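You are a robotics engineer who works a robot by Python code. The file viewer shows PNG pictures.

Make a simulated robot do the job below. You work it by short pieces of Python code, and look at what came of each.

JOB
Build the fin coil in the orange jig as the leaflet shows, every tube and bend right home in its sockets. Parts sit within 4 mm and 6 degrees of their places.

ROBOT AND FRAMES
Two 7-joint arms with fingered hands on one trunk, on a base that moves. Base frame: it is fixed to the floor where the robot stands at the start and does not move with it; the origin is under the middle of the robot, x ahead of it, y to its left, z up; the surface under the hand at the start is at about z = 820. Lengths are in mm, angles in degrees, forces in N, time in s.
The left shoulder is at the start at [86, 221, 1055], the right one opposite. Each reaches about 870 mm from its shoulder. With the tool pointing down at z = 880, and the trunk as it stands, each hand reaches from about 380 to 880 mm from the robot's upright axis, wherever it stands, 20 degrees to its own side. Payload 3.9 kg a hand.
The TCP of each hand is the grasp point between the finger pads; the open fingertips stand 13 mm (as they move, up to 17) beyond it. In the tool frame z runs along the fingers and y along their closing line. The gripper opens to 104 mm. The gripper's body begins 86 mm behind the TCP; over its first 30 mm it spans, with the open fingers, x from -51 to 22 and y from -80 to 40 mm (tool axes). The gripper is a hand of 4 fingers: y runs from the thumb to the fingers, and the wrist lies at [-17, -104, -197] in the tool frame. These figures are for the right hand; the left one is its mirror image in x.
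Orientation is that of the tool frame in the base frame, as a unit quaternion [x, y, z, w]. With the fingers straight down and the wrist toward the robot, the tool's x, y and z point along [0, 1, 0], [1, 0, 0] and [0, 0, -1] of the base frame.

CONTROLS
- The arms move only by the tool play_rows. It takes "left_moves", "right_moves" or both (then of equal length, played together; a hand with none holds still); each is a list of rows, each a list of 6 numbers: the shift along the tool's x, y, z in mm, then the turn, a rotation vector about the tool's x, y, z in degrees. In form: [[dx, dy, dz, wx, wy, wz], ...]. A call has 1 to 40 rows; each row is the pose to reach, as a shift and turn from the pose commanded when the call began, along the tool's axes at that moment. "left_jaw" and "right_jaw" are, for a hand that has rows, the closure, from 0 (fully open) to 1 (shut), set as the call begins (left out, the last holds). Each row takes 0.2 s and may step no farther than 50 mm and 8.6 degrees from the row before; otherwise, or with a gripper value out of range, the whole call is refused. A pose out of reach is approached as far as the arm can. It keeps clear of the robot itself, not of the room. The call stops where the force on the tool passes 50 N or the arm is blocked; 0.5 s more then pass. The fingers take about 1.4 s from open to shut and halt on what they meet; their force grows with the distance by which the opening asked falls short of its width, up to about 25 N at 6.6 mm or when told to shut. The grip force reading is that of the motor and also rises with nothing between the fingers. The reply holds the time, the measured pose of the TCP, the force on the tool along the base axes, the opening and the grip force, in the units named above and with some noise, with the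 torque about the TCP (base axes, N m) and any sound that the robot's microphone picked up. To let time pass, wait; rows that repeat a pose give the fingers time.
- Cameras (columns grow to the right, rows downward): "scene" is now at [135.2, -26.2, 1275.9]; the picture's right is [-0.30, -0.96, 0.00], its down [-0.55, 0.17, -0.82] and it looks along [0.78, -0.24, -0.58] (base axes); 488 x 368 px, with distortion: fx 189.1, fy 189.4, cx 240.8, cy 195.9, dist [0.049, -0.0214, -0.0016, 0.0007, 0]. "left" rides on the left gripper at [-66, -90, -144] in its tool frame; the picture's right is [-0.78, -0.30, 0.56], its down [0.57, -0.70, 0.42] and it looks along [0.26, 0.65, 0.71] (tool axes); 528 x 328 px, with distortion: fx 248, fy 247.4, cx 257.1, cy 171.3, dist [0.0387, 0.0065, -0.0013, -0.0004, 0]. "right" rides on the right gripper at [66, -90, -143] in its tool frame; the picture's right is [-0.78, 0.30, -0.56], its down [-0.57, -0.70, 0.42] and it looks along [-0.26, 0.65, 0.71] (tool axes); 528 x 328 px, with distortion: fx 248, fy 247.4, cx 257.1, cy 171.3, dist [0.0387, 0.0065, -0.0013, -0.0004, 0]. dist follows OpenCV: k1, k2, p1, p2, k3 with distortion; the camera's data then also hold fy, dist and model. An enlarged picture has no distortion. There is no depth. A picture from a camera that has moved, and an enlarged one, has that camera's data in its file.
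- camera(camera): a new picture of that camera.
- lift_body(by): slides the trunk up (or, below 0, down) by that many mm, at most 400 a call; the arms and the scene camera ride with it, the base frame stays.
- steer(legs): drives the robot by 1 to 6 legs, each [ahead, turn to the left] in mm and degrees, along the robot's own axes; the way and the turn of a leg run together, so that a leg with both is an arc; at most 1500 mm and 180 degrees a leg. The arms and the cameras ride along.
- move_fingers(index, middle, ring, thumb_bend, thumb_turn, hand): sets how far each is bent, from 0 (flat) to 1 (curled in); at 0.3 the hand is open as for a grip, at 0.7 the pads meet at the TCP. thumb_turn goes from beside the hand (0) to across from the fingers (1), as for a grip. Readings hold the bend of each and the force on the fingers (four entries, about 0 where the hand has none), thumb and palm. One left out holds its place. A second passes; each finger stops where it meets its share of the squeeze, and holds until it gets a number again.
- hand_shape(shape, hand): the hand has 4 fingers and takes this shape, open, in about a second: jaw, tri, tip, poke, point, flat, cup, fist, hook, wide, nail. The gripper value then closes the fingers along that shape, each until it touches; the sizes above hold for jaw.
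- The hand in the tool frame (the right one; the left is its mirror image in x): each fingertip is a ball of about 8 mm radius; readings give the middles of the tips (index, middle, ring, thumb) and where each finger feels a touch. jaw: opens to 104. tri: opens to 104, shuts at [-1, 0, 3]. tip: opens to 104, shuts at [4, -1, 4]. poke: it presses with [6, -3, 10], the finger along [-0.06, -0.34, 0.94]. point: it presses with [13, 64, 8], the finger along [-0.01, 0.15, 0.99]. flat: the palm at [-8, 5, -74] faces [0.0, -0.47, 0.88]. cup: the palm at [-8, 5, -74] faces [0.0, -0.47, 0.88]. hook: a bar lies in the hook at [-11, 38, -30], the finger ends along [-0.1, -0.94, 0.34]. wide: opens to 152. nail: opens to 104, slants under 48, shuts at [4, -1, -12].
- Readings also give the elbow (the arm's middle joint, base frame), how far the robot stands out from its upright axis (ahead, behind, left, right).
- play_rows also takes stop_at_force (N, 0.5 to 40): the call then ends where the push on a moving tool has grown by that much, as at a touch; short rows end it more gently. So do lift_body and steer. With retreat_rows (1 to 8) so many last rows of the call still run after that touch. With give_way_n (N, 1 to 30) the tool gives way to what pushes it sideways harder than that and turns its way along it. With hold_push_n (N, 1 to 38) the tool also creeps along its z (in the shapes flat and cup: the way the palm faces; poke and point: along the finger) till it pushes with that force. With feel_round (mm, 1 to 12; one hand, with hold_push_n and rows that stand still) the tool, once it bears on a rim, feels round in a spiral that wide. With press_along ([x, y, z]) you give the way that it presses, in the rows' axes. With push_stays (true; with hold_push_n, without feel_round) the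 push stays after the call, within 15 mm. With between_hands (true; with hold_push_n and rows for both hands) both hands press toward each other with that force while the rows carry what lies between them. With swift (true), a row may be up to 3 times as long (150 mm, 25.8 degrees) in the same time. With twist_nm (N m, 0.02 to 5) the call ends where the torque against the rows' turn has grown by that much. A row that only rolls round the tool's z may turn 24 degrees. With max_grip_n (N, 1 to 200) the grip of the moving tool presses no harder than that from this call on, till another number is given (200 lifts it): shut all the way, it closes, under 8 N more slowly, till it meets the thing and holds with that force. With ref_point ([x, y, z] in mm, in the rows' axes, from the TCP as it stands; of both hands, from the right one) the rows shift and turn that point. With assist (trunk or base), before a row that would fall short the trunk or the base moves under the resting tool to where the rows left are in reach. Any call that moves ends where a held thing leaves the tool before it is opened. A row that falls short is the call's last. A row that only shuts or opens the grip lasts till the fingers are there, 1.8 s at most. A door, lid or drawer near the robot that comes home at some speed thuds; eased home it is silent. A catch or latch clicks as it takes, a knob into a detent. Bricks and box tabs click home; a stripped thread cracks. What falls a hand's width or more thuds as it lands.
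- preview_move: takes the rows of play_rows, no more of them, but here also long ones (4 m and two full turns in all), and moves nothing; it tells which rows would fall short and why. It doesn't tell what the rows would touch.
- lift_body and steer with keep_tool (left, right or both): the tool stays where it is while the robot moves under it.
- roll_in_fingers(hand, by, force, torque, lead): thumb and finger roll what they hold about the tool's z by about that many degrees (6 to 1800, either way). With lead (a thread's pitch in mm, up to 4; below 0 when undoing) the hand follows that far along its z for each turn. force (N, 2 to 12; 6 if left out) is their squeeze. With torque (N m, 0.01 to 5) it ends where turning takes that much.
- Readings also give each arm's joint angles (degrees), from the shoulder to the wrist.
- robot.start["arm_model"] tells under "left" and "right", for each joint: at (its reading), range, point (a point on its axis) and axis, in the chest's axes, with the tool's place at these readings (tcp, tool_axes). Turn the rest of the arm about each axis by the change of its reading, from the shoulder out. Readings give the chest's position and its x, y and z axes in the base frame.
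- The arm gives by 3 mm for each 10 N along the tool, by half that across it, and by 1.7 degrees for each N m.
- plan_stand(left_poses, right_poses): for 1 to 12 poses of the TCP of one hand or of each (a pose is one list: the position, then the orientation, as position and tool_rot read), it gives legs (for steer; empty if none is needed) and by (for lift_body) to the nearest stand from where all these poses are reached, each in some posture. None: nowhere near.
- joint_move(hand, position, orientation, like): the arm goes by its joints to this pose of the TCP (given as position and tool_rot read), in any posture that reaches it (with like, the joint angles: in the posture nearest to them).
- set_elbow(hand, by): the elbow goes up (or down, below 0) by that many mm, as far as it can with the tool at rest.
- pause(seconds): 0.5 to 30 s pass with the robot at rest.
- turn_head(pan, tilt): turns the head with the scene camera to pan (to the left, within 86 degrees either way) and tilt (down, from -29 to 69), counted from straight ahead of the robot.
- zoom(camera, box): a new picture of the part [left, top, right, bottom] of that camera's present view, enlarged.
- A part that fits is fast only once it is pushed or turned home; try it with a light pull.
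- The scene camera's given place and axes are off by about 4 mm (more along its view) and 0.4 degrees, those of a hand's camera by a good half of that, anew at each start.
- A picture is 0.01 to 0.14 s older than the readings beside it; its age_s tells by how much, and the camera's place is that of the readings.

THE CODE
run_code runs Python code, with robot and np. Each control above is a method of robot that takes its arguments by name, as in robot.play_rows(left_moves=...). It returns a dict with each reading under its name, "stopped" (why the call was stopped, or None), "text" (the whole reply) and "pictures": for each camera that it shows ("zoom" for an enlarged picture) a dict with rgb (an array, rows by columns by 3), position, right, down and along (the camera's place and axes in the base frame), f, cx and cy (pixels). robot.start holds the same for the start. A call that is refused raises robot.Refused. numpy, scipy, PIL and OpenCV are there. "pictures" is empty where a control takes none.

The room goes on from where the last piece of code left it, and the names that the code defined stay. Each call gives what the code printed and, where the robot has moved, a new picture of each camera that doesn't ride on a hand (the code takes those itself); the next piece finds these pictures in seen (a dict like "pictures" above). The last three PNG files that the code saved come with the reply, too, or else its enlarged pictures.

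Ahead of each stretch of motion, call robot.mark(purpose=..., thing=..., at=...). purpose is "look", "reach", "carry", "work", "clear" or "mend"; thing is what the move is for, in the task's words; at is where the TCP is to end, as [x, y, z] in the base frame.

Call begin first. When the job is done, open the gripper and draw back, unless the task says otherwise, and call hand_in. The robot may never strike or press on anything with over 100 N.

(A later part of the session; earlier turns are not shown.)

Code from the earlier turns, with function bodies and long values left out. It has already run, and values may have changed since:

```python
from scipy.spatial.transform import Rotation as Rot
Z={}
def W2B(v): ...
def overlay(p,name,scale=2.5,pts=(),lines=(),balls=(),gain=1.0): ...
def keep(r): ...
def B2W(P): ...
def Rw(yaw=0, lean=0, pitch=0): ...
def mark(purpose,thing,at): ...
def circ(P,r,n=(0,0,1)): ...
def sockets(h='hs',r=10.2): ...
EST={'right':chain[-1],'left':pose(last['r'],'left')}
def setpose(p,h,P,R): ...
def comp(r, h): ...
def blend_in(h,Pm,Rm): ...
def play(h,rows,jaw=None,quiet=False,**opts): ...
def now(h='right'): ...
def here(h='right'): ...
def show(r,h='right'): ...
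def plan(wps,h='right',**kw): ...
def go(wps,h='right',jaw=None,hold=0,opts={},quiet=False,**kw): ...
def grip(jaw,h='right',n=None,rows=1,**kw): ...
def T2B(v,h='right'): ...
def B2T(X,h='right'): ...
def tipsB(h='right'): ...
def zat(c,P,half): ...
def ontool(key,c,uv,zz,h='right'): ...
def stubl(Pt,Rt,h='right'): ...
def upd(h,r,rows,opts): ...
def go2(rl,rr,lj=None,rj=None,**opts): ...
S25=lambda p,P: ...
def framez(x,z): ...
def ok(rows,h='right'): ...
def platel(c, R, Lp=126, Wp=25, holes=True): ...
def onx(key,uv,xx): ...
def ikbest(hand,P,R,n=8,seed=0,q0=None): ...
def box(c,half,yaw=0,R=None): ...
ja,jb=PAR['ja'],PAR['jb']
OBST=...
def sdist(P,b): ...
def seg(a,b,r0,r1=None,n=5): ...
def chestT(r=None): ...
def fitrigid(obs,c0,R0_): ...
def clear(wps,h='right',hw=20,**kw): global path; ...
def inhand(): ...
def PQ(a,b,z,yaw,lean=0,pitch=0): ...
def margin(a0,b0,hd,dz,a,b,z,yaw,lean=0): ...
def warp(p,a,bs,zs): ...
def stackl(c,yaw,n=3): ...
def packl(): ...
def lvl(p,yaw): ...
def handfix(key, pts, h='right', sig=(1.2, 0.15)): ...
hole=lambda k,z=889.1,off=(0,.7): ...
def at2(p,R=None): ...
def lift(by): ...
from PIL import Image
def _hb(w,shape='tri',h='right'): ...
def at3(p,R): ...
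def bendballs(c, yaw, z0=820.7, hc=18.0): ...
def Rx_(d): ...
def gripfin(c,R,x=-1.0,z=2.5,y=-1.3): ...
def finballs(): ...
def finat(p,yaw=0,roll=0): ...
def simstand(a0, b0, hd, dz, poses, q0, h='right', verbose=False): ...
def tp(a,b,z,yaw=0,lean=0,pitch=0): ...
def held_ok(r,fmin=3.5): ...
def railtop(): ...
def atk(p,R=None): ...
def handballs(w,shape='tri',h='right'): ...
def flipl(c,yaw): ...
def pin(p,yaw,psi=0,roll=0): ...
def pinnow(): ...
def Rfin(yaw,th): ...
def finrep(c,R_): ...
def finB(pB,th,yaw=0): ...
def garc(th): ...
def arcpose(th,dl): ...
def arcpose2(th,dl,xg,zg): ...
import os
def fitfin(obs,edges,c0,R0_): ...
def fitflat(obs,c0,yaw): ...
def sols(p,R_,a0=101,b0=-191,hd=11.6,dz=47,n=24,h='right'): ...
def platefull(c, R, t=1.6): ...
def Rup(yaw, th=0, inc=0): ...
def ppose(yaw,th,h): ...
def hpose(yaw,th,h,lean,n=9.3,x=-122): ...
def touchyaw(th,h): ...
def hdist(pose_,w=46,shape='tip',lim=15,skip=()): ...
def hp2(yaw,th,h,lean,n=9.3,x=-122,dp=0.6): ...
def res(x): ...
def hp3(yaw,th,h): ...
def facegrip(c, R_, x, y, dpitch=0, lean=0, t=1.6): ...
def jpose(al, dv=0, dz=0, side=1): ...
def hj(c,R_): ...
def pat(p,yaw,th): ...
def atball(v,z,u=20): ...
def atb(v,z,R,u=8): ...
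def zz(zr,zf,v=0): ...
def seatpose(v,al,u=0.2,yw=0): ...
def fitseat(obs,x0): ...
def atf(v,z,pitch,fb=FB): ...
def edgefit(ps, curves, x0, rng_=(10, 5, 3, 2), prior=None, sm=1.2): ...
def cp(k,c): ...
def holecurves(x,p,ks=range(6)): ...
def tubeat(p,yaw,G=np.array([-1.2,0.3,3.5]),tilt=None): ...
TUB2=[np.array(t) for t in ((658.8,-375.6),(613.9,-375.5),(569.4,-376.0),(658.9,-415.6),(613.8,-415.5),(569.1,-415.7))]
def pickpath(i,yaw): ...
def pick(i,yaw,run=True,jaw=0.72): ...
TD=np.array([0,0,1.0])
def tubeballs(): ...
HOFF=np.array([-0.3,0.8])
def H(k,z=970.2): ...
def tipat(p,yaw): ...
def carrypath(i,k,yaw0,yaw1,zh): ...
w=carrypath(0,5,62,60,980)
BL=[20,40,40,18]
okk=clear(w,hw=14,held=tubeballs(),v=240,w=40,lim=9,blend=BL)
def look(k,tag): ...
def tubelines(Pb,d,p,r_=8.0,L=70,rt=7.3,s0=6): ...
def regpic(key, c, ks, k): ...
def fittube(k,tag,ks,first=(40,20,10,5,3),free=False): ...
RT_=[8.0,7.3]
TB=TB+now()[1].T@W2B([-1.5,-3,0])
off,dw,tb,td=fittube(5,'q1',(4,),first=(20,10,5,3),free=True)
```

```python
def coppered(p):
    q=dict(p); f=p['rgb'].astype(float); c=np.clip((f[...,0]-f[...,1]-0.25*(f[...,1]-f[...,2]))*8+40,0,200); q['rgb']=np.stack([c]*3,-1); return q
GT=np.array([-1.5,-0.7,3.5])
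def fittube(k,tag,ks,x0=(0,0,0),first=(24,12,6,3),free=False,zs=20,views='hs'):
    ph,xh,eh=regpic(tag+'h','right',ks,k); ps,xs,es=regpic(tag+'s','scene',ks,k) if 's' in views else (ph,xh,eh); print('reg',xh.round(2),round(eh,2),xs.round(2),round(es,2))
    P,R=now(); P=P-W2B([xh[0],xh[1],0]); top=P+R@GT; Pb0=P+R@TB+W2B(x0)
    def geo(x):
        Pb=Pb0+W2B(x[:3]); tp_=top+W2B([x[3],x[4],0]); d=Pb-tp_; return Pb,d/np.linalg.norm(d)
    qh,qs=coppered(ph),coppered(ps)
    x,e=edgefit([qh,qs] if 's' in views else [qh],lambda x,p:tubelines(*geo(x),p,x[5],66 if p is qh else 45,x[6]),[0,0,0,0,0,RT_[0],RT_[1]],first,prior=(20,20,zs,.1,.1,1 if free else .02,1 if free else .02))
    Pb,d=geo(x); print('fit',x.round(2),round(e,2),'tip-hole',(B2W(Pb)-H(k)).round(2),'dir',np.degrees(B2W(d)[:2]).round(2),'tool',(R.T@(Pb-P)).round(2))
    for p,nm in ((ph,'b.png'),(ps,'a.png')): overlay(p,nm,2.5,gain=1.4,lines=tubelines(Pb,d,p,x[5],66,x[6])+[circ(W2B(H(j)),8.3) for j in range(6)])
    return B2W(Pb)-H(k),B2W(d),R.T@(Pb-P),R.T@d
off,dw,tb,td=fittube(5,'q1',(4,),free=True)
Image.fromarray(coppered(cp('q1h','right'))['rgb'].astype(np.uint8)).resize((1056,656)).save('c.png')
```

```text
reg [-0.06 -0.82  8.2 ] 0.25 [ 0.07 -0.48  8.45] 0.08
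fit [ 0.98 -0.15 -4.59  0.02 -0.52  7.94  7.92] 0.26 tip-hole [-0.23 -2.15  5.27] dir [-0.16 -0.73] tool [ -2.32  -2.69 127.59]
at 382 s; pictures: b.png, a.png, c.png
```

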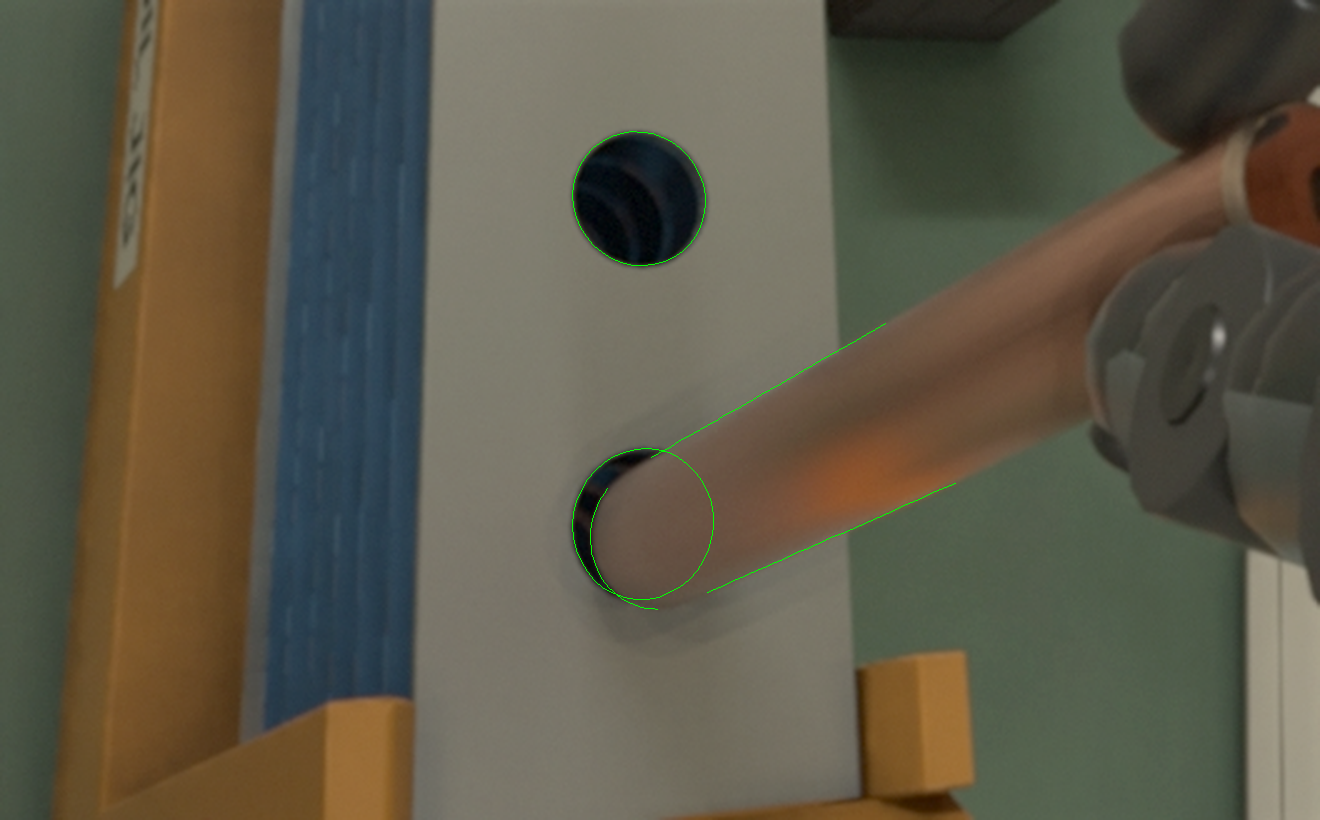

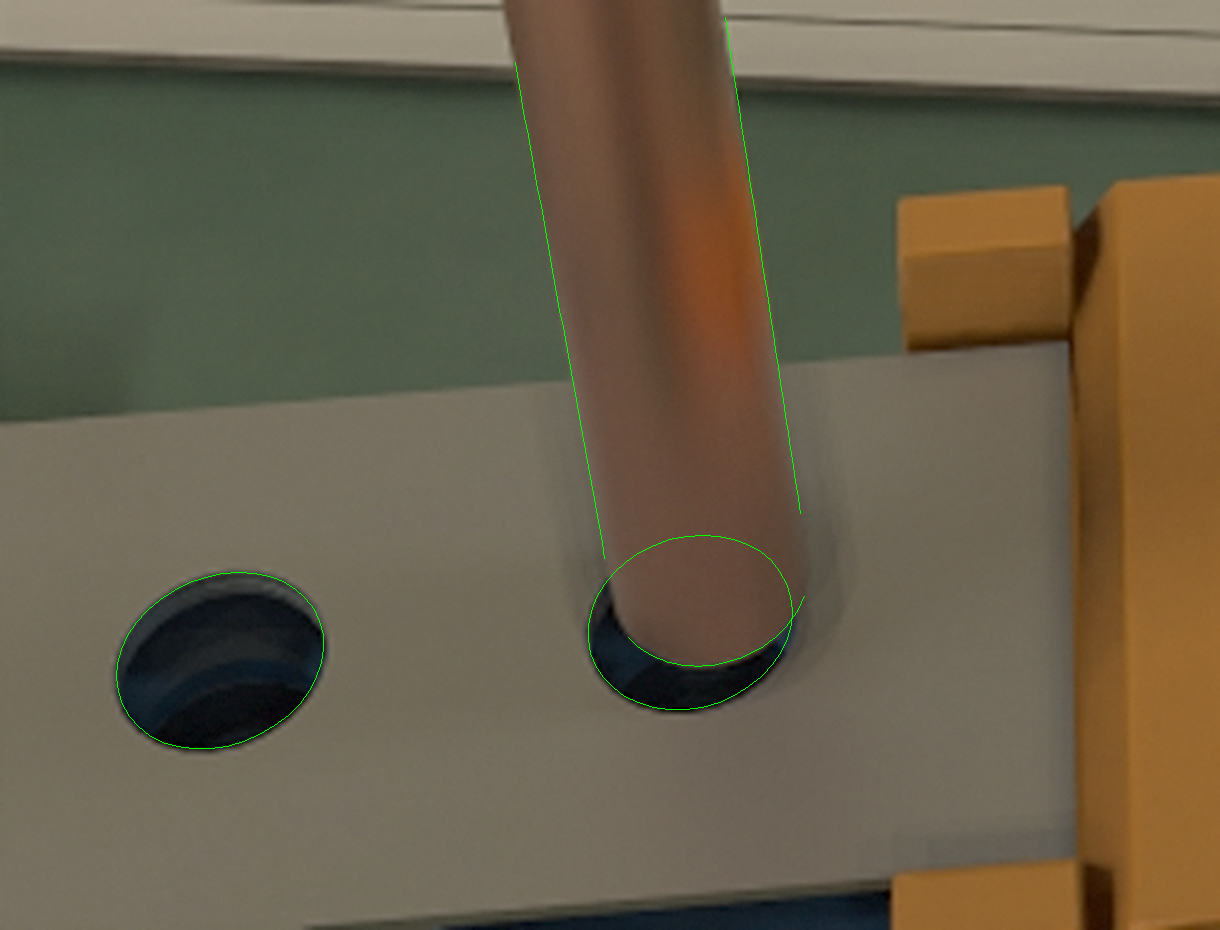

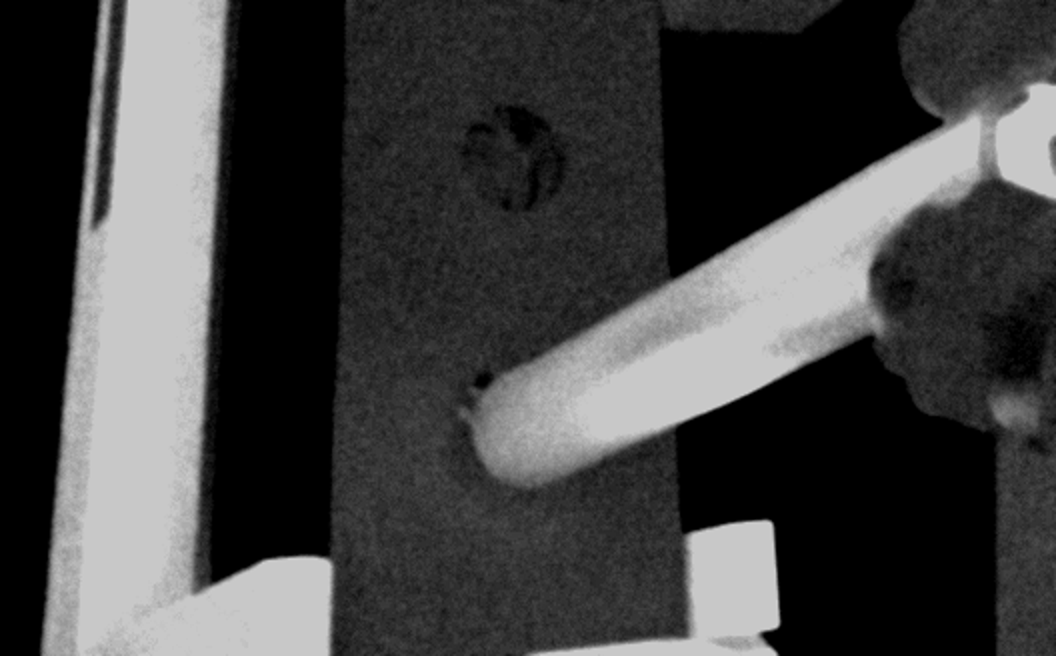

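```python
RT_=[7.94,7.92]
def feed1(k,off,dw,depth=8,f=2.0):
    R_=EST['right'][1]; h=here(); p1=h+[-off[0],-off[1],-max(off[2]-3.0,0)]
    p2=np.r_[p1[:2]+np.array(dw[:2])*depth*0.5,h[2]-off[2]-depth]
    endxy=p1[:2]+np.array(dw[:2])*124
    r=go([(p1,R_),(p2,R_)],v=18,blend=0.5,opts=dict(stop_at_force=f)); return r,endxy,h[2]-off[2]
r,exy,z0=feed1(5,off,dw); print('depth',z0-here()[2])
if r['stopped'] is None:
    R_=EST['right'][1]; h=here()
    r=go([(np.r_[exy,z0-25],R_),(np.r_[exy,z0-112],R_)],v=25,opts=dict(stop_at_force=5)); print('depth',z0-here()[2])
Z['q2h']=setpose(robot.camera(camera='right')['pictures']['right'],'right',*now()); overlay(cp('q2h','right'),'b.png',2.5,gain=1.3)
Z['q2s']=zat('scene',W2B(H(5,930)),40); overlay(cp('q2s','scene'),'a.png',2.5,gain=1.6)
```

```text
t 383.4 stop None | est [ 566.21 -133.82 1089.88] meas [ 566.33 -134.03 1090.6 ] rot [  0.03   0.06 -60.  ] | F [ 0.16 -0.58  0.  ] T [ 0.02 -0.02  0.01] | w 7.2 ff [8.0, 8.9, 0.0, 0.1, 14.1, 0.0]
   tips [[8.0, 8.8, 3.5], [-11.3, 9.3, 3.8], [-30.6, -4.8, -63.7], [0.3, -13.0, 2.3]] touch [[3.7, 5.8, 4.1], [-8.1, 6.3, 3.7], None, [-0.8, -8.3, 2.0]] q [90.8, 78.6, -75.3, 137.9, 83.7, -51.9, 38.1] elbow [ 437.78 -575.38 1295.7 ] chest z 1196.7
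   >> stops so far: 1
depth 7.912959227913689
t 387.5 stop stopped in row 18 (right hand): the force on the tool changed by as much as was asked; the commanded pose now lies on the row's line, as far along as the tool got | est [ 566.75 -133.92 1015.49] meas [ 566.56 -133.76 1014.7 ] rot [  0.01   0.   -60.05] | F [-0.22 -0.69 -0.9 ] T [-0.01 -0.    0.01] | w 6.9 ff [8.8, 9.0, 0.0, 0.1, 14.4, 0.0]
   tips [[8.0, 8.8, 3.5], [-11.3, 9.3, 3.8], [-30.6, -4.8, -63.7], [1.3, -14.0, 2.5]] touch [[4.2, 5.2, 3.3], [-7.0, 6.2, 5.2], None, [-0.3, -7.4, 3.0]] q [83.0, 76.0, -82.6, 138.8, 66.6, -46.8, 43.6] elbow [ 450.19 -574.07 1264.1 ] chest z 1193.2
   >> stops so far: 1
   >> stopped in row 18 (right hand): the force on the tool changed by as much as was asked; the commanded pose now lies on the row's line, as far along as the tool got
depth 82.29990819183581
at 387 s; pictures: scene, b.png, a.png
```

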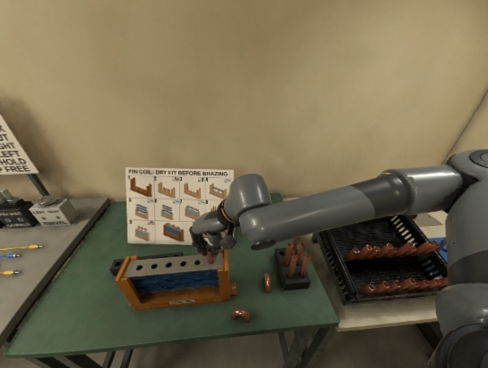

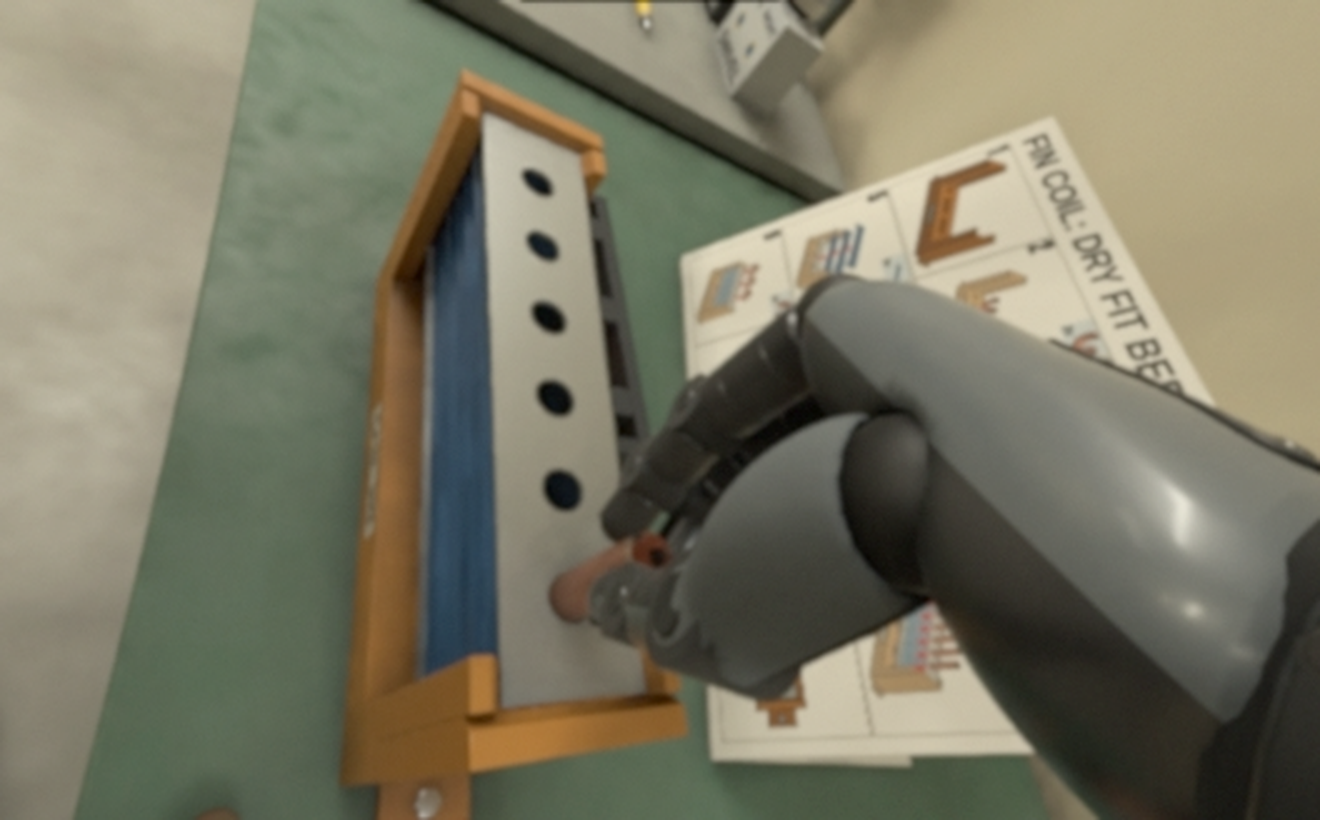

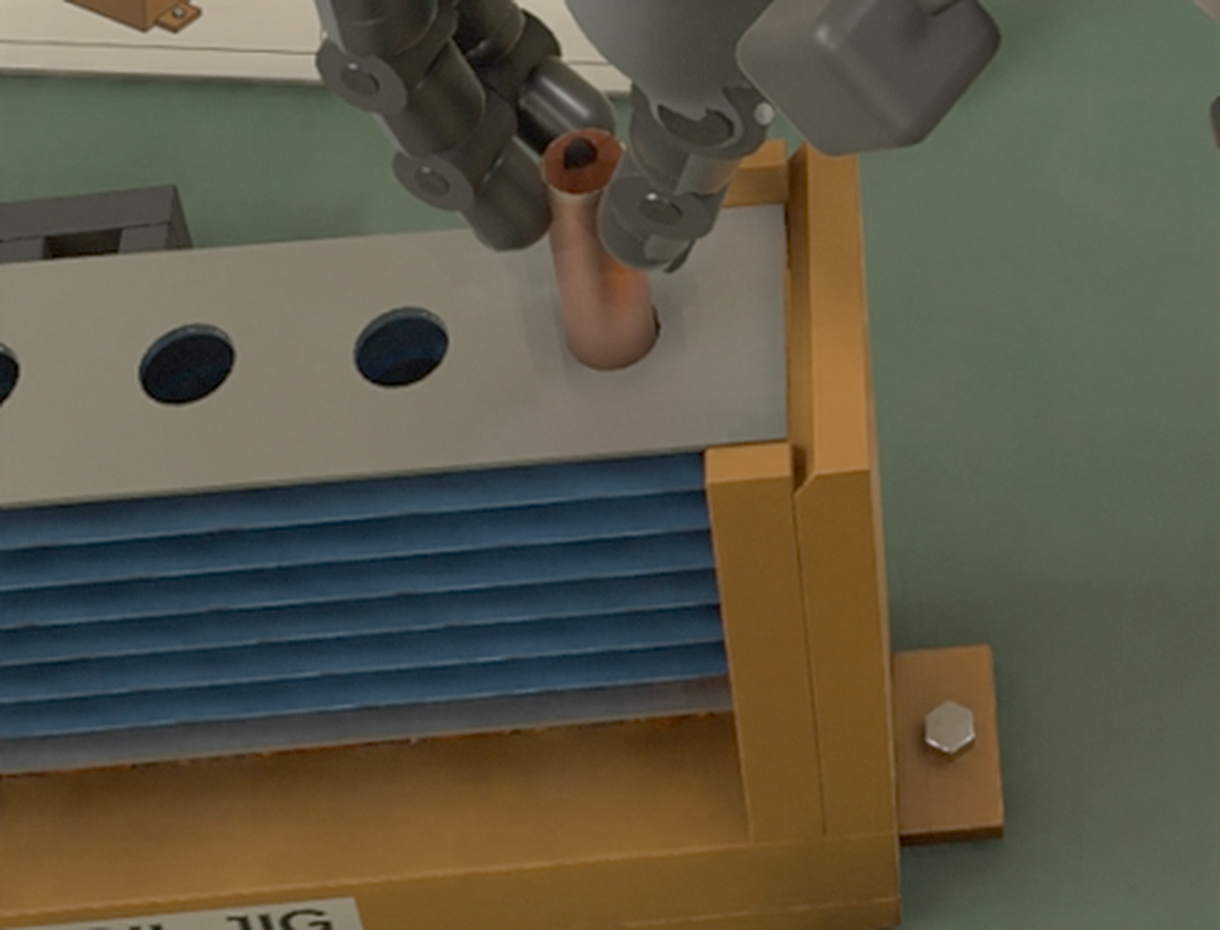

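```python
mark('work','copper tube',np.r_[exy,z0-107])
R_=EST['right'][1]
r=go([(np.r_[exy,z0-112],R_)],v=15,opts=dict(stop_at_force=7)); print('depth',z0-here()[2],z0-B2W(now()[0])[2])
Z['q3h']=zat('right',T2B([0,0,10]),60); overlay(cp('q3h','right'),'b.png',2.5,gain=1.3)
Z['q3s']=zat('scene',W2B(H(5,930)),40); overlay(cp('q3s','scene'),'a.png',2.5,gain=1.6)
```

```text
t 390.6 stop stopped in row 11 (right hand): the force on the tool changed by as much as was asked; the commanded pose now lies on the row's line, as far along as the tool got | est [ 564.94 -135.72  989.29] meas [ 564.87 -135.49  989.3 ] rot [ -0.12   0.1  -60.07] | F [ 0.56 -0.15  1.1 ] T [ 0.06 -0.04  0.  ] | w 6.7 ff [9.1, 10.9, 0.0, 0.0, 14.9, 0.0]
   tips [[8.1, 9.2, 4.2], [-11.3, 9.3, 3.8], [-30.6, -4.8, -63.7], [-0.4, -12.8, 1.8]] touch [[3.3, 5.8, 3.7], [-6.9, 6.8, 5.5], None, [-0.7, -7.7, 2.4]] q [79.3, 74.8, -84.2, 138.5, 60.3, -45.6, 45.4] elbow [ 450.5  -572.94 1249.8 ] chest z 1193.2
   >> stops so far: 1
   >> stopped in row 11 (right hand): the force on the tool changed by as much as was asked; the commanded pose now lies on the row's line, as far along as the tool got
depth 108.49594209953989 108.49594209953989
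at 391 s; pictures: scene, b.png, a.png
```

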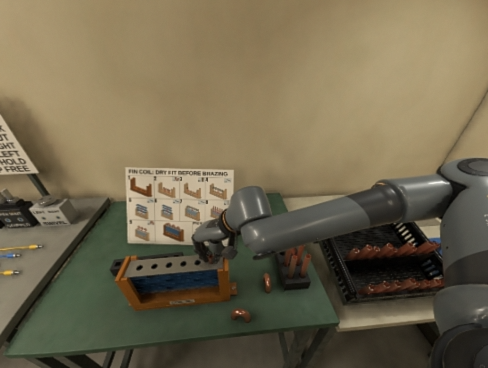

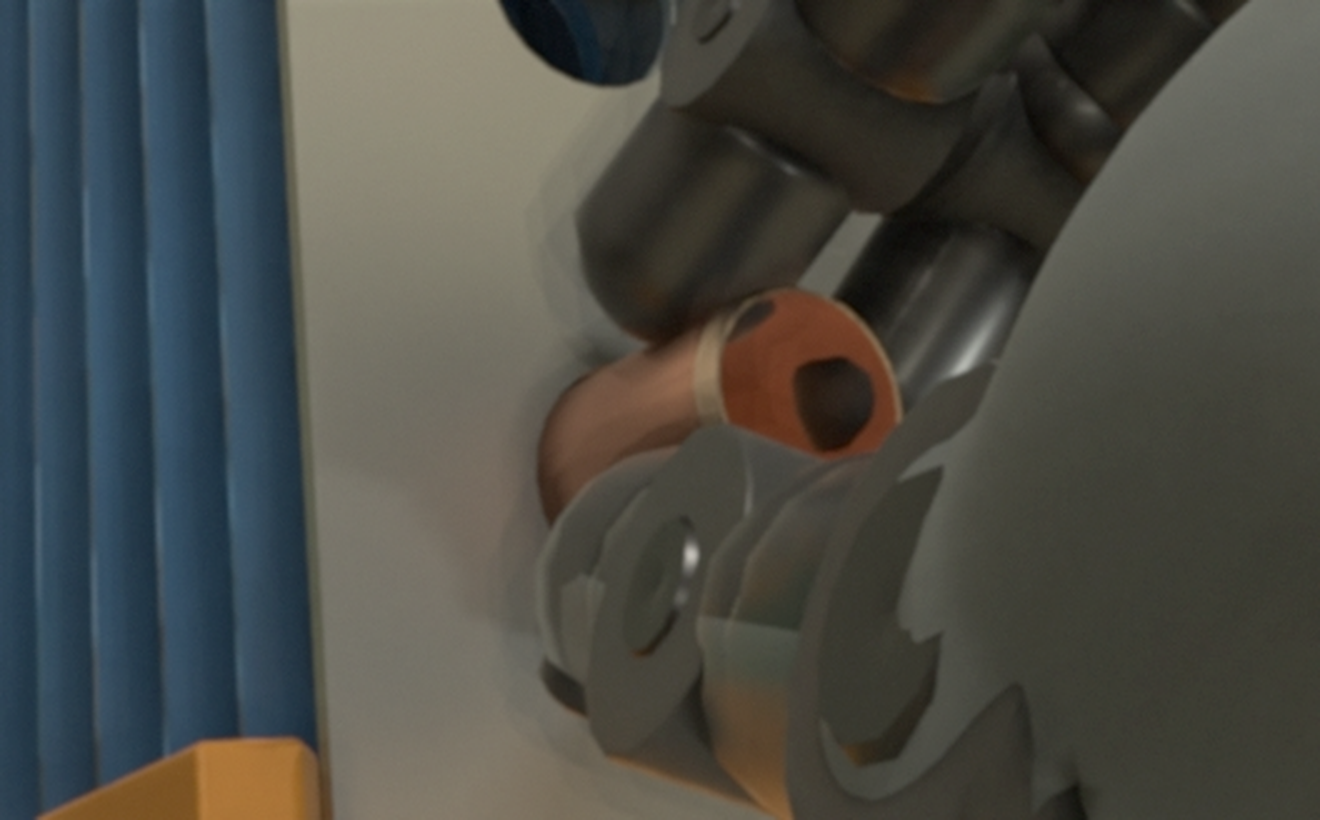

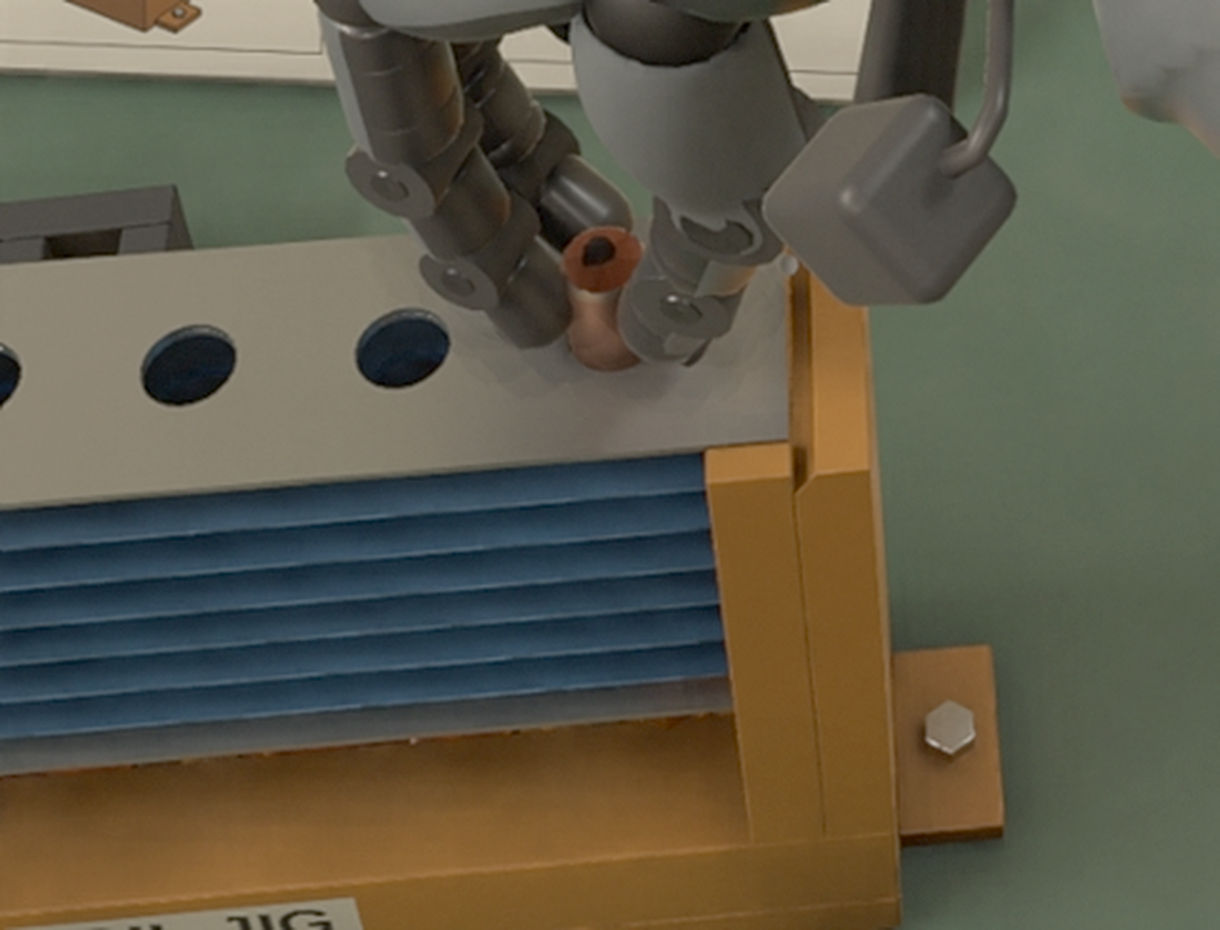

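```python
def toparc(Pt,p,r_,t0=0.35,far=True):
    v=Pt-p['position']; e=np.cross([0,0,1.],v); e/=np.linalg.norm(e); f=np.cross(e,[0,0,1.]); f*=np.sign(f@v)
    return [Pt+r_*(np.cos(t)*e+(1 if far else -1)*np.sin(t)*f) for t in np.linspace(t0,np.pi-t0,30)]
def topz(k,tag,z=995,ks=None,show_=True):
    Z[tag]=zat('scene',W2B(H(k,985)+[0,12,0]),17)
    ks=ks or (k-1,)
    p,xs,es=regpic(tag,'scene',ks,k); q=coppered(p)
    x,e=edgefit([p],lambda x,p:[toparc(W2B(H(k,x[0])+[0,x[1],0]),p,x[2])],[z,0,7.2],(20,10,5,3),prior=(9,1,.05))
    print('top',x.round(2),round(e,2))
    if show_: overlay(p,'a.png',2.5,gain=1.4,lines=[circ(W2B(H(k,x[0])+[0,x[1],0]),x[2])]+[circ(W2B(H(j)),8.3) for j in range(6)])
    return x[0]
topz(5,'q4s')
P,R=EST['right']
r=go([(np.r_[exy,here()[2]-6],R)],v=8,opts=dict(stop_at_force=16)); print('depth',z0-here()[2],z0-B2W(now()[0])[2])
os.replace('a.png','b.png'); topz(5,'q5s')
```

```text
top [990.87   0.4    7.19] 0.28
t 391.7 stop None | est [ 565.57 -134.92  987.65] meas [ 565.79 -133.98  989.3 ] rot [ -0.29   0.05 -60.13] | F [ 0.27 -0.23 11.  ] T [-0.02 -0.09  0.  ] | w 7.0 ff [9.6, 12.0, 0.0, 0.1, 16.9, 0.1]
   tips [[8.3, 9.8, 4.8], [-11.3, 9.3, 3.8], [-30.6, -4.8, -63.7], [-0.4, -12.8, 1.8]] touch [[4.6, 6.6, 4.4], [-6.8, 5.5, 5.8], None, [0.7, -7.4, 1.6]] q [78.8, 74.7, -84.2, 138.4, 59.4, -45.4, 45.6] elbow [ 452.72 -572.73 1246.8 ] chest z 1195.0
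   >> stops so far: 1
depth 113.43636094130773 110.1365976979929
top [990.81   0.76   7.19] 0.45
at 392 s; pictures: scene, b.png, a.png
```

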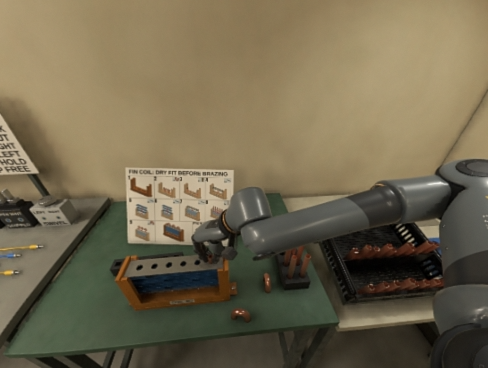

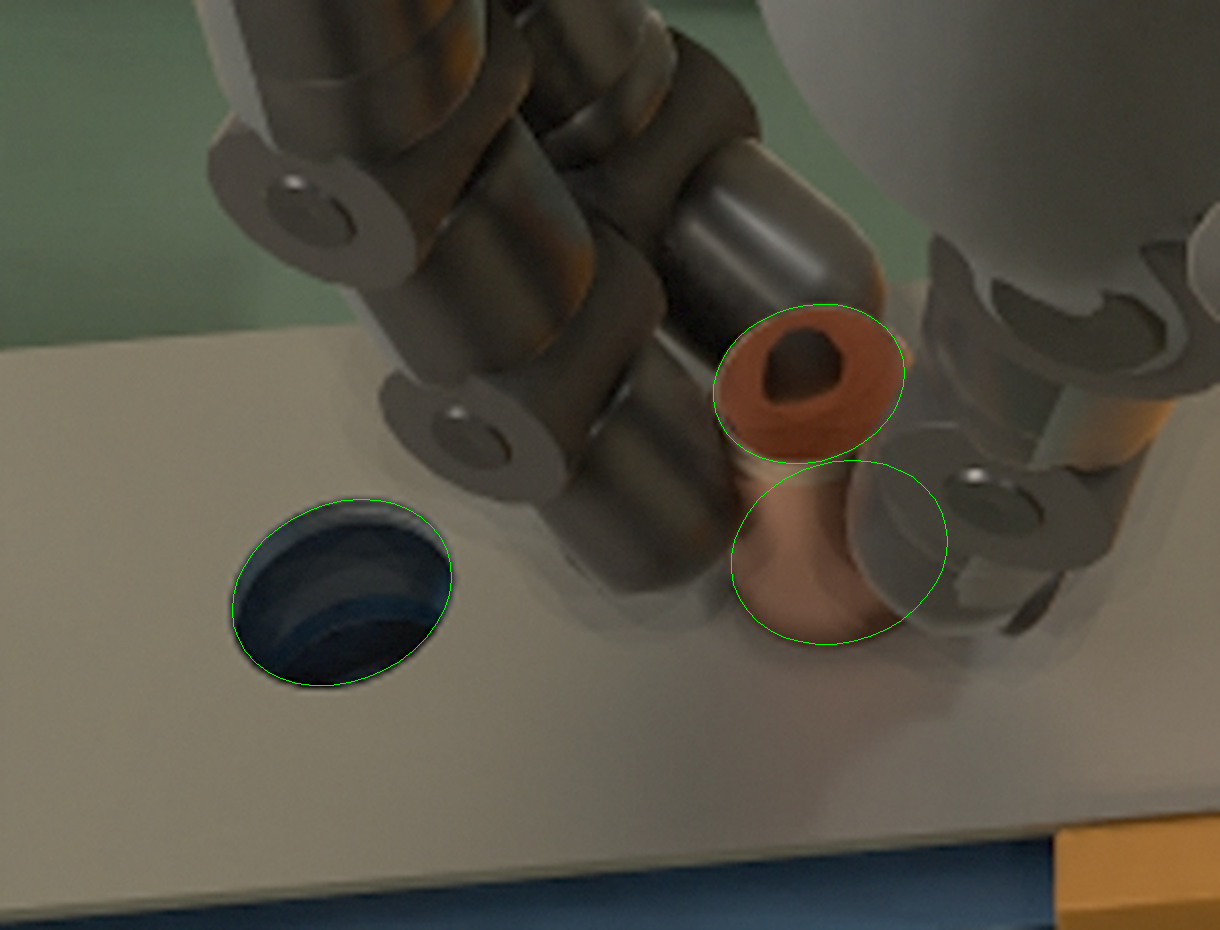

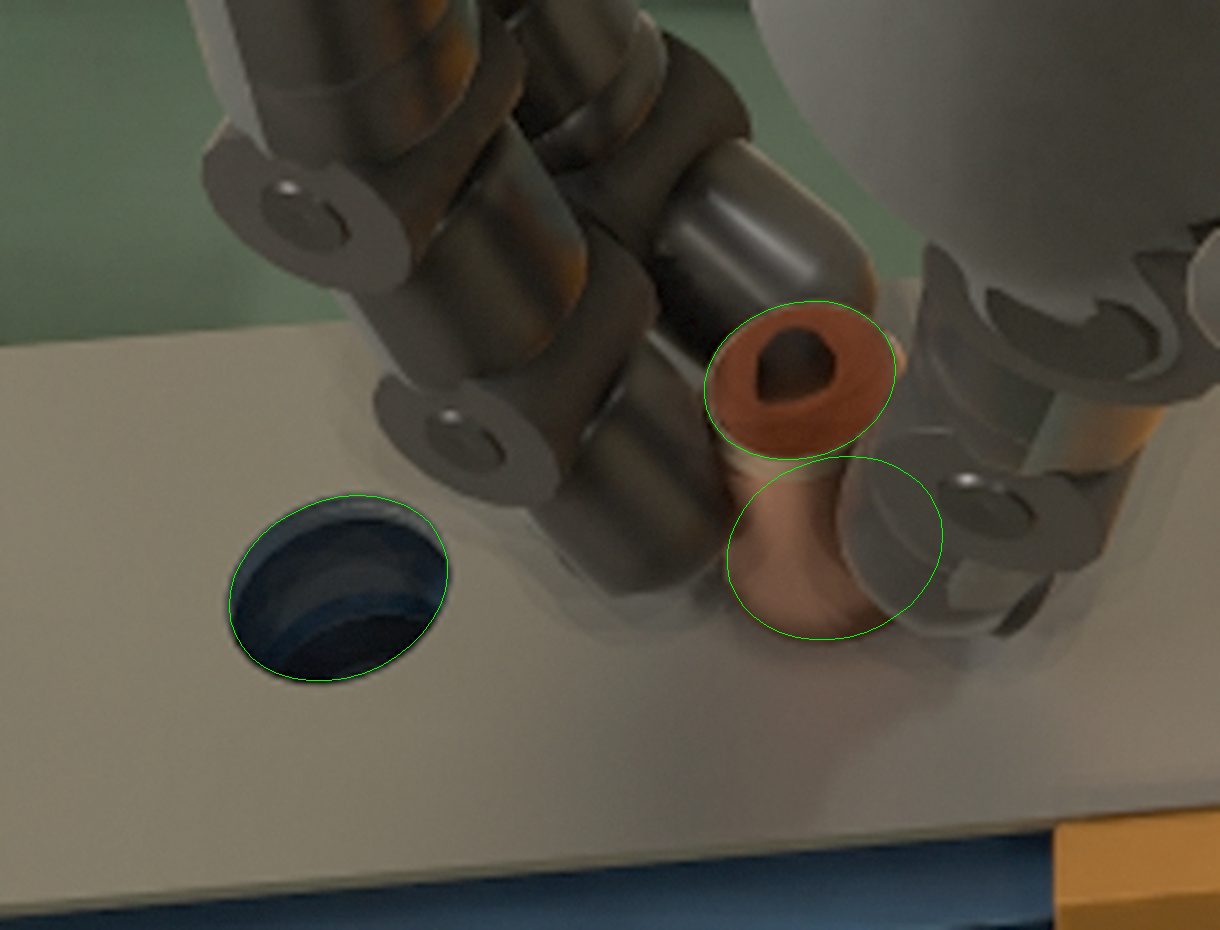

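```python
P,R=EST['right']
r=go([(np.r_[exy,992.3],R)],v=12,hold=2); print(B2W(now()[0]))
topz(5,'q6s')
```

```text
t 393.0 stop None | est [ 565.27 -135.51  991.72] meas [ 565.16 -135.4   990.2 ] rot [ -0.19   0.06 -60.12] | F [ 0.38 -0.12 -0.86] T [-0.01 -0.03  0.  ] | w 6.7 ff [9.2, 10.6, 0.0, 0.0, 14.8, 0.0]
   tips [[7.7, 9.7, 4.8], [-11.3, 9.3, 3.8], [-30.6, -4.8, -63.7], [-0.4, -12.8, 1.8]] touch [[4.5, 6.0, 4.7], [-7.6, 6.4, 5.9], None, [0.3, -8.2, 2.9]] q [79.3, 75.0, -83.9, 138.6, 60.8, -45.7, 45.1] elbow [ 450.32 -575.28 1246.9 ] chest z 1193.9
   >> stops so far: 1
[ 565.27 -135.51  991.72]
top [989.66   0.47   7.19] 0.65
at 393 s; pictures: scene, a.png
```

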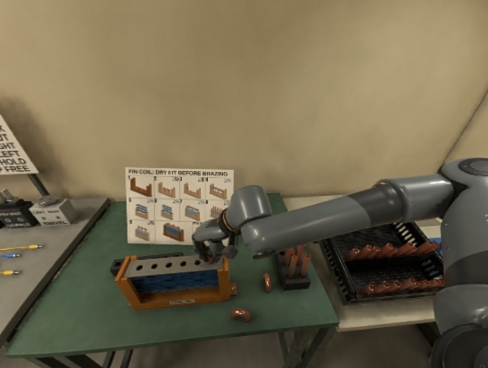

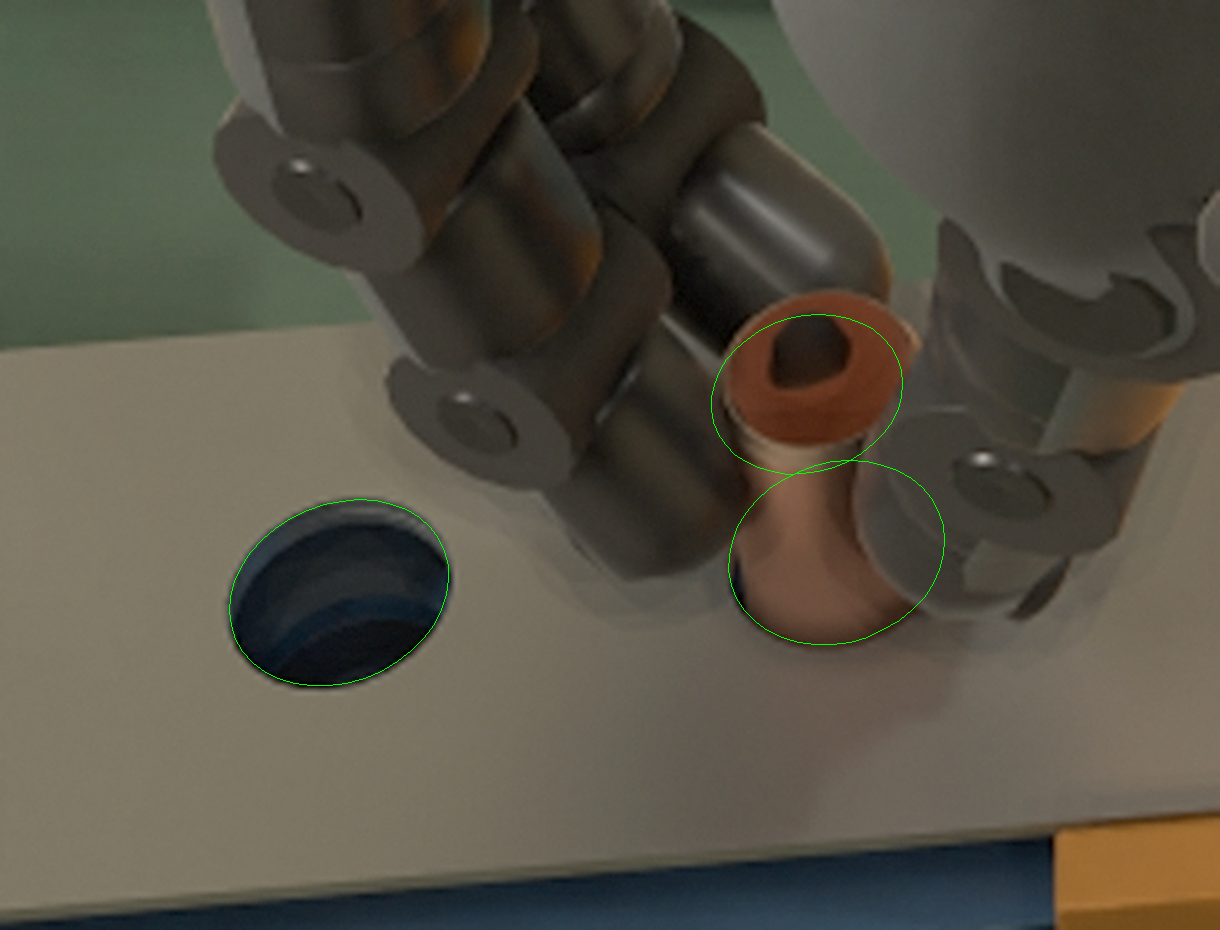

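```python
R_=EST['right'][1]
r=go([(np.r_[exy,986.3],R_)],v=15,opts=dict(stop_at_force=9)); print(B2W(now()[0]))
mark('clear','copper tube',np.r_[exy,1016])
r=grip(0.75,rows=1)
def addtube(k): OBST['in%d'%k]=(H(k,980),np.array([7,7,11.]),np.eye(3))
addtube(5)
for i in range(1,6): OBST['tube%d'%i]=(np.r_[TUB2[i],890.],np.array([7,7,67.5]),np.eye(3))
def pickpath(i,yaw):
    t=TUB2[i]; h=here(); g=tubeat((t[0],t[1],949.3),yaw); R0_=EST['right'][1]
    mid=tubeat((t[0]-0.25*(t[0]-h[0]),t[1]+0.3*(h[1]-t[1]),1016),yaw-4)
    return [(np.r_[h[:2],1024],R0_),mid,(g[0]+[0,0,36],g[1]),g]
def pick(i,yaw,run=True,jaw=0.73):
    w=pickpath(i,yaw); bl=[14,40,18]; okk=clear(w,hw=22,v=260,w=40,lim=6,skip=('tube%d'%i,),blend=bl)
    if not(okk and run): return
    mark('reach','copper tube',w[-1][0])
    r=go(w,jaw=jaw,v=260,w=40,blend=bl)
    d=w[-1][0]-here(); print('off',d)
    if np.linalg.norm(d[:2])>1.5 or abs(d[2])>1.8: r=go([w[-1]],v=30)
    return r
pick(1,62,run=False)
```

```text
t 393.7 stop None | est [ 565.27 -134.49  988.22] meas [ 564.45 -133.63  989.  ] rot [ -0.22   0.06 -60.11] | F [-0.51 -0.04  5.2 ] T [ 0.04 -0.05  0.  ] | w 6.8 ff [9.4, 11.3, 0.0, 0.0, 15.7, 0.0]
   tips [[8.2, 8.7, 3.8], [-11.3, 9.3, 3.8], [-30.6, -4.8, -63.7], [-0.4, -12.8, 1.8]] touch [[4.0, 6.3, 3.9], [-7.8, 6.0, 5.8], None, [-0.3, -9.1, 1.5]] q [78.8, 74.7, -84.0, 138.4, 59.9, -45.5, 45.4] elbow [ 452.8  -571.88 1247.4 ] chest z 1194.6
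   >> stops so far: 1
[ 565.27 -134.49  988.22]
t 395.9 stop None | est [ 565.25 -134.26  987.99] meas [ 564.46 -133.31  989.1 ] rot [ -0.1    0.08 -60.09] | F [0.23 0.06 0.31] T [-0.   -0.02 -0.01] | w 25.7 ff [0.0, 0.0, 0.1, 0.1, 0.1, 0.0]
   tips [[9.0, 21.7, 4.3], [-11.2, 21.3, 4.4], [-29.6, -7.1, -55.5], [0.3, -22.5, 2.5]] touch None q [79.0, 74.6, -83.9, 138.3, 60.4, -45.8, 45.3] elbow [ 451.76 -569.68 1248.7 ] chest z 1194.6
   >> stops so far: 1
9 rows; near: {('in5', 'thumb'): (3.4, 0), ('tube4', 'thumb'): (3.1, 8)} | end q [ 73. 109. -88. 133. 107. -32. -21.]
at 396 s; pictures: scene
```

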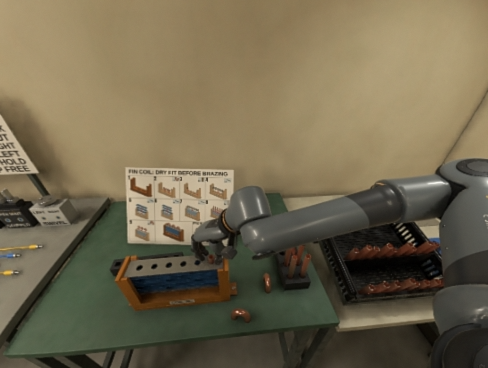

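```python
def fetch(i,k,yaw0,yaw1):
    global TB,TD
    r=pick(i,yaw0)
    if r is None or r['stopped']: return False
    r=grip(1.0,n=16,rows=3)
    t=r['right_touch']
    if t is None or any(t[j] is None for j in (0,1,3)) or not 4<r['right_width']<11: print('bad grip'); return False
    OBST.pop('tube%d'%i); TB=np.array([-1.5,-0.7,127.6-(954.2-here()[2])]); TD=np.array([0,0,1.])
    w=carrypath(i,k,yaw0,yaw1,977)
    if not clear(w,hw=14,held=tubeballs(),v=240,w=40,lim=5,blend=BL,skip=('rack',)): return False
    mark('carry','copper tube',tipat(H(k,861),yaw1)[0])
    r=go(w,v=240,w=40,blend=BL)
    if r['stopped']: return False
    tag='t%d'%k; sg=1 if k>0 else -1
    Z[tag+'h']=zat('right',W2B(H(k,975)+[0,10*sg,0]),70); Z[tag+'s']=zat('scene',W2B(H(k,990)+[0,8*sg,0]),19)
    return True
if fetch(1,4,62,52): off,dw,tb,td=fittube(4,'t4',(3,),first=(36,18,8,3),zs=1.0)
```

```text
9 rows; near: {('in5', 'thumb'): (3.4, 0), ('tube4', 'thumb'): (3.1, 8)} | end q [ 73. 109. -88. 133. 107. -32. -21.]
t 398.1 stop None | est [ 612.32 -375.79  952.06] meas [ 611.44 -376.18  951.7 ] rot [ -0.01  -0.02 -61.89] | F [-0.41 -0.01  0.2 ] T [ 0.    0.02 -0.04] | w 27.6 ff [0.0, 0.1, 0.0, 0.0, 0.0, 0.1]
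   tips [[9.4, 22.2, 3.9], [-11.4, 22.4, 3.4], [-30.0, -6.9, -54.5], [0.0, -23.6, 3.0]] touch None q [69.0, 109.1, -83.7, 133.2, 107.3, -32.0, -20.8] elbow [ 308.99 -656.59 1288.2 ] chest z 1194.6
   >> stops so far: 1
off [0.38 0.59 0.74]
t 400.0 stop None | est [ 612.13 -376.09  951.65] meas [ 611.51 -376.06  951.7 ] rot [ -0.01  -0.08 -61.83] | F [ 0.22 -0.    0.12] T [-0.01 -0.03 -0.01] | w 6.0 ff [5.4, 7.5, 0.0, 0.1, 10.9, 0.0]
   tips [[8.2, 9.2, 3.8], [-10.8, 9.9, 3.9], [-30.2, -6.9, -62.2], [0.0, -14.1, 3.0]] touch [[2.5, 4.6, 4.9], [-8.1, 6.1, 3.7], None, [-2.5, -8.0, 4.4]] q [69.0, 109.1, -83.7, 133.3, 107.1, -32.0, -20.7] elbow [ 308.99 -656.59 1288.2 ] chest z 1194.6
   >> stops so far: 1
11 rows; near: {} | end q [ 92.  69. -73. 135.  76. -60.  53.]
t 402.6 stop None | est [ 566.17  -97.37 1101.33] meas [ 566.91  -98.13 1100.5 ] rot [  0.02  -0.07 -51.94] | F [-0.24 -1.   -0.9 ] T [-0.02  0.02  0.05] | w 5.2 ff [5.9, 8.2, 0.0, 0.0, 10.7, 0.0]
   tips [[7.3, 9.2, 3.9], [-10.8, 9.9, 3.9], [-29.4, -4.3, -64.3], [0.0, -14.1, 3.0]] touch [[3.1, 4.8, 3.8], [-7.9, 6.3, 4.7], None, [-2.4, -8.9, 3.3]] q [94.5, 70.3, -76.2, 135.1, 77.1, -58.2, 53.5] elbow [ 464.92 -540.09 1299.6 ] chest z 1194.7
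   >> stops so far: 1
reg [1.35 1.24 8.2 ] 0.28 [ 1.15 -0.11  8.47] 0.22
fit [ 1.16 -1.89 -1.49  0.01 -1.14  7.93  7.92] 0.28 tip-hole [ 0.25 -3.79  4.6 ] dir [ 0.55 -0.41] tool [ -3.58  -1.47 126.54]
at 403 s; pictures: scene, b.png, a.png
```

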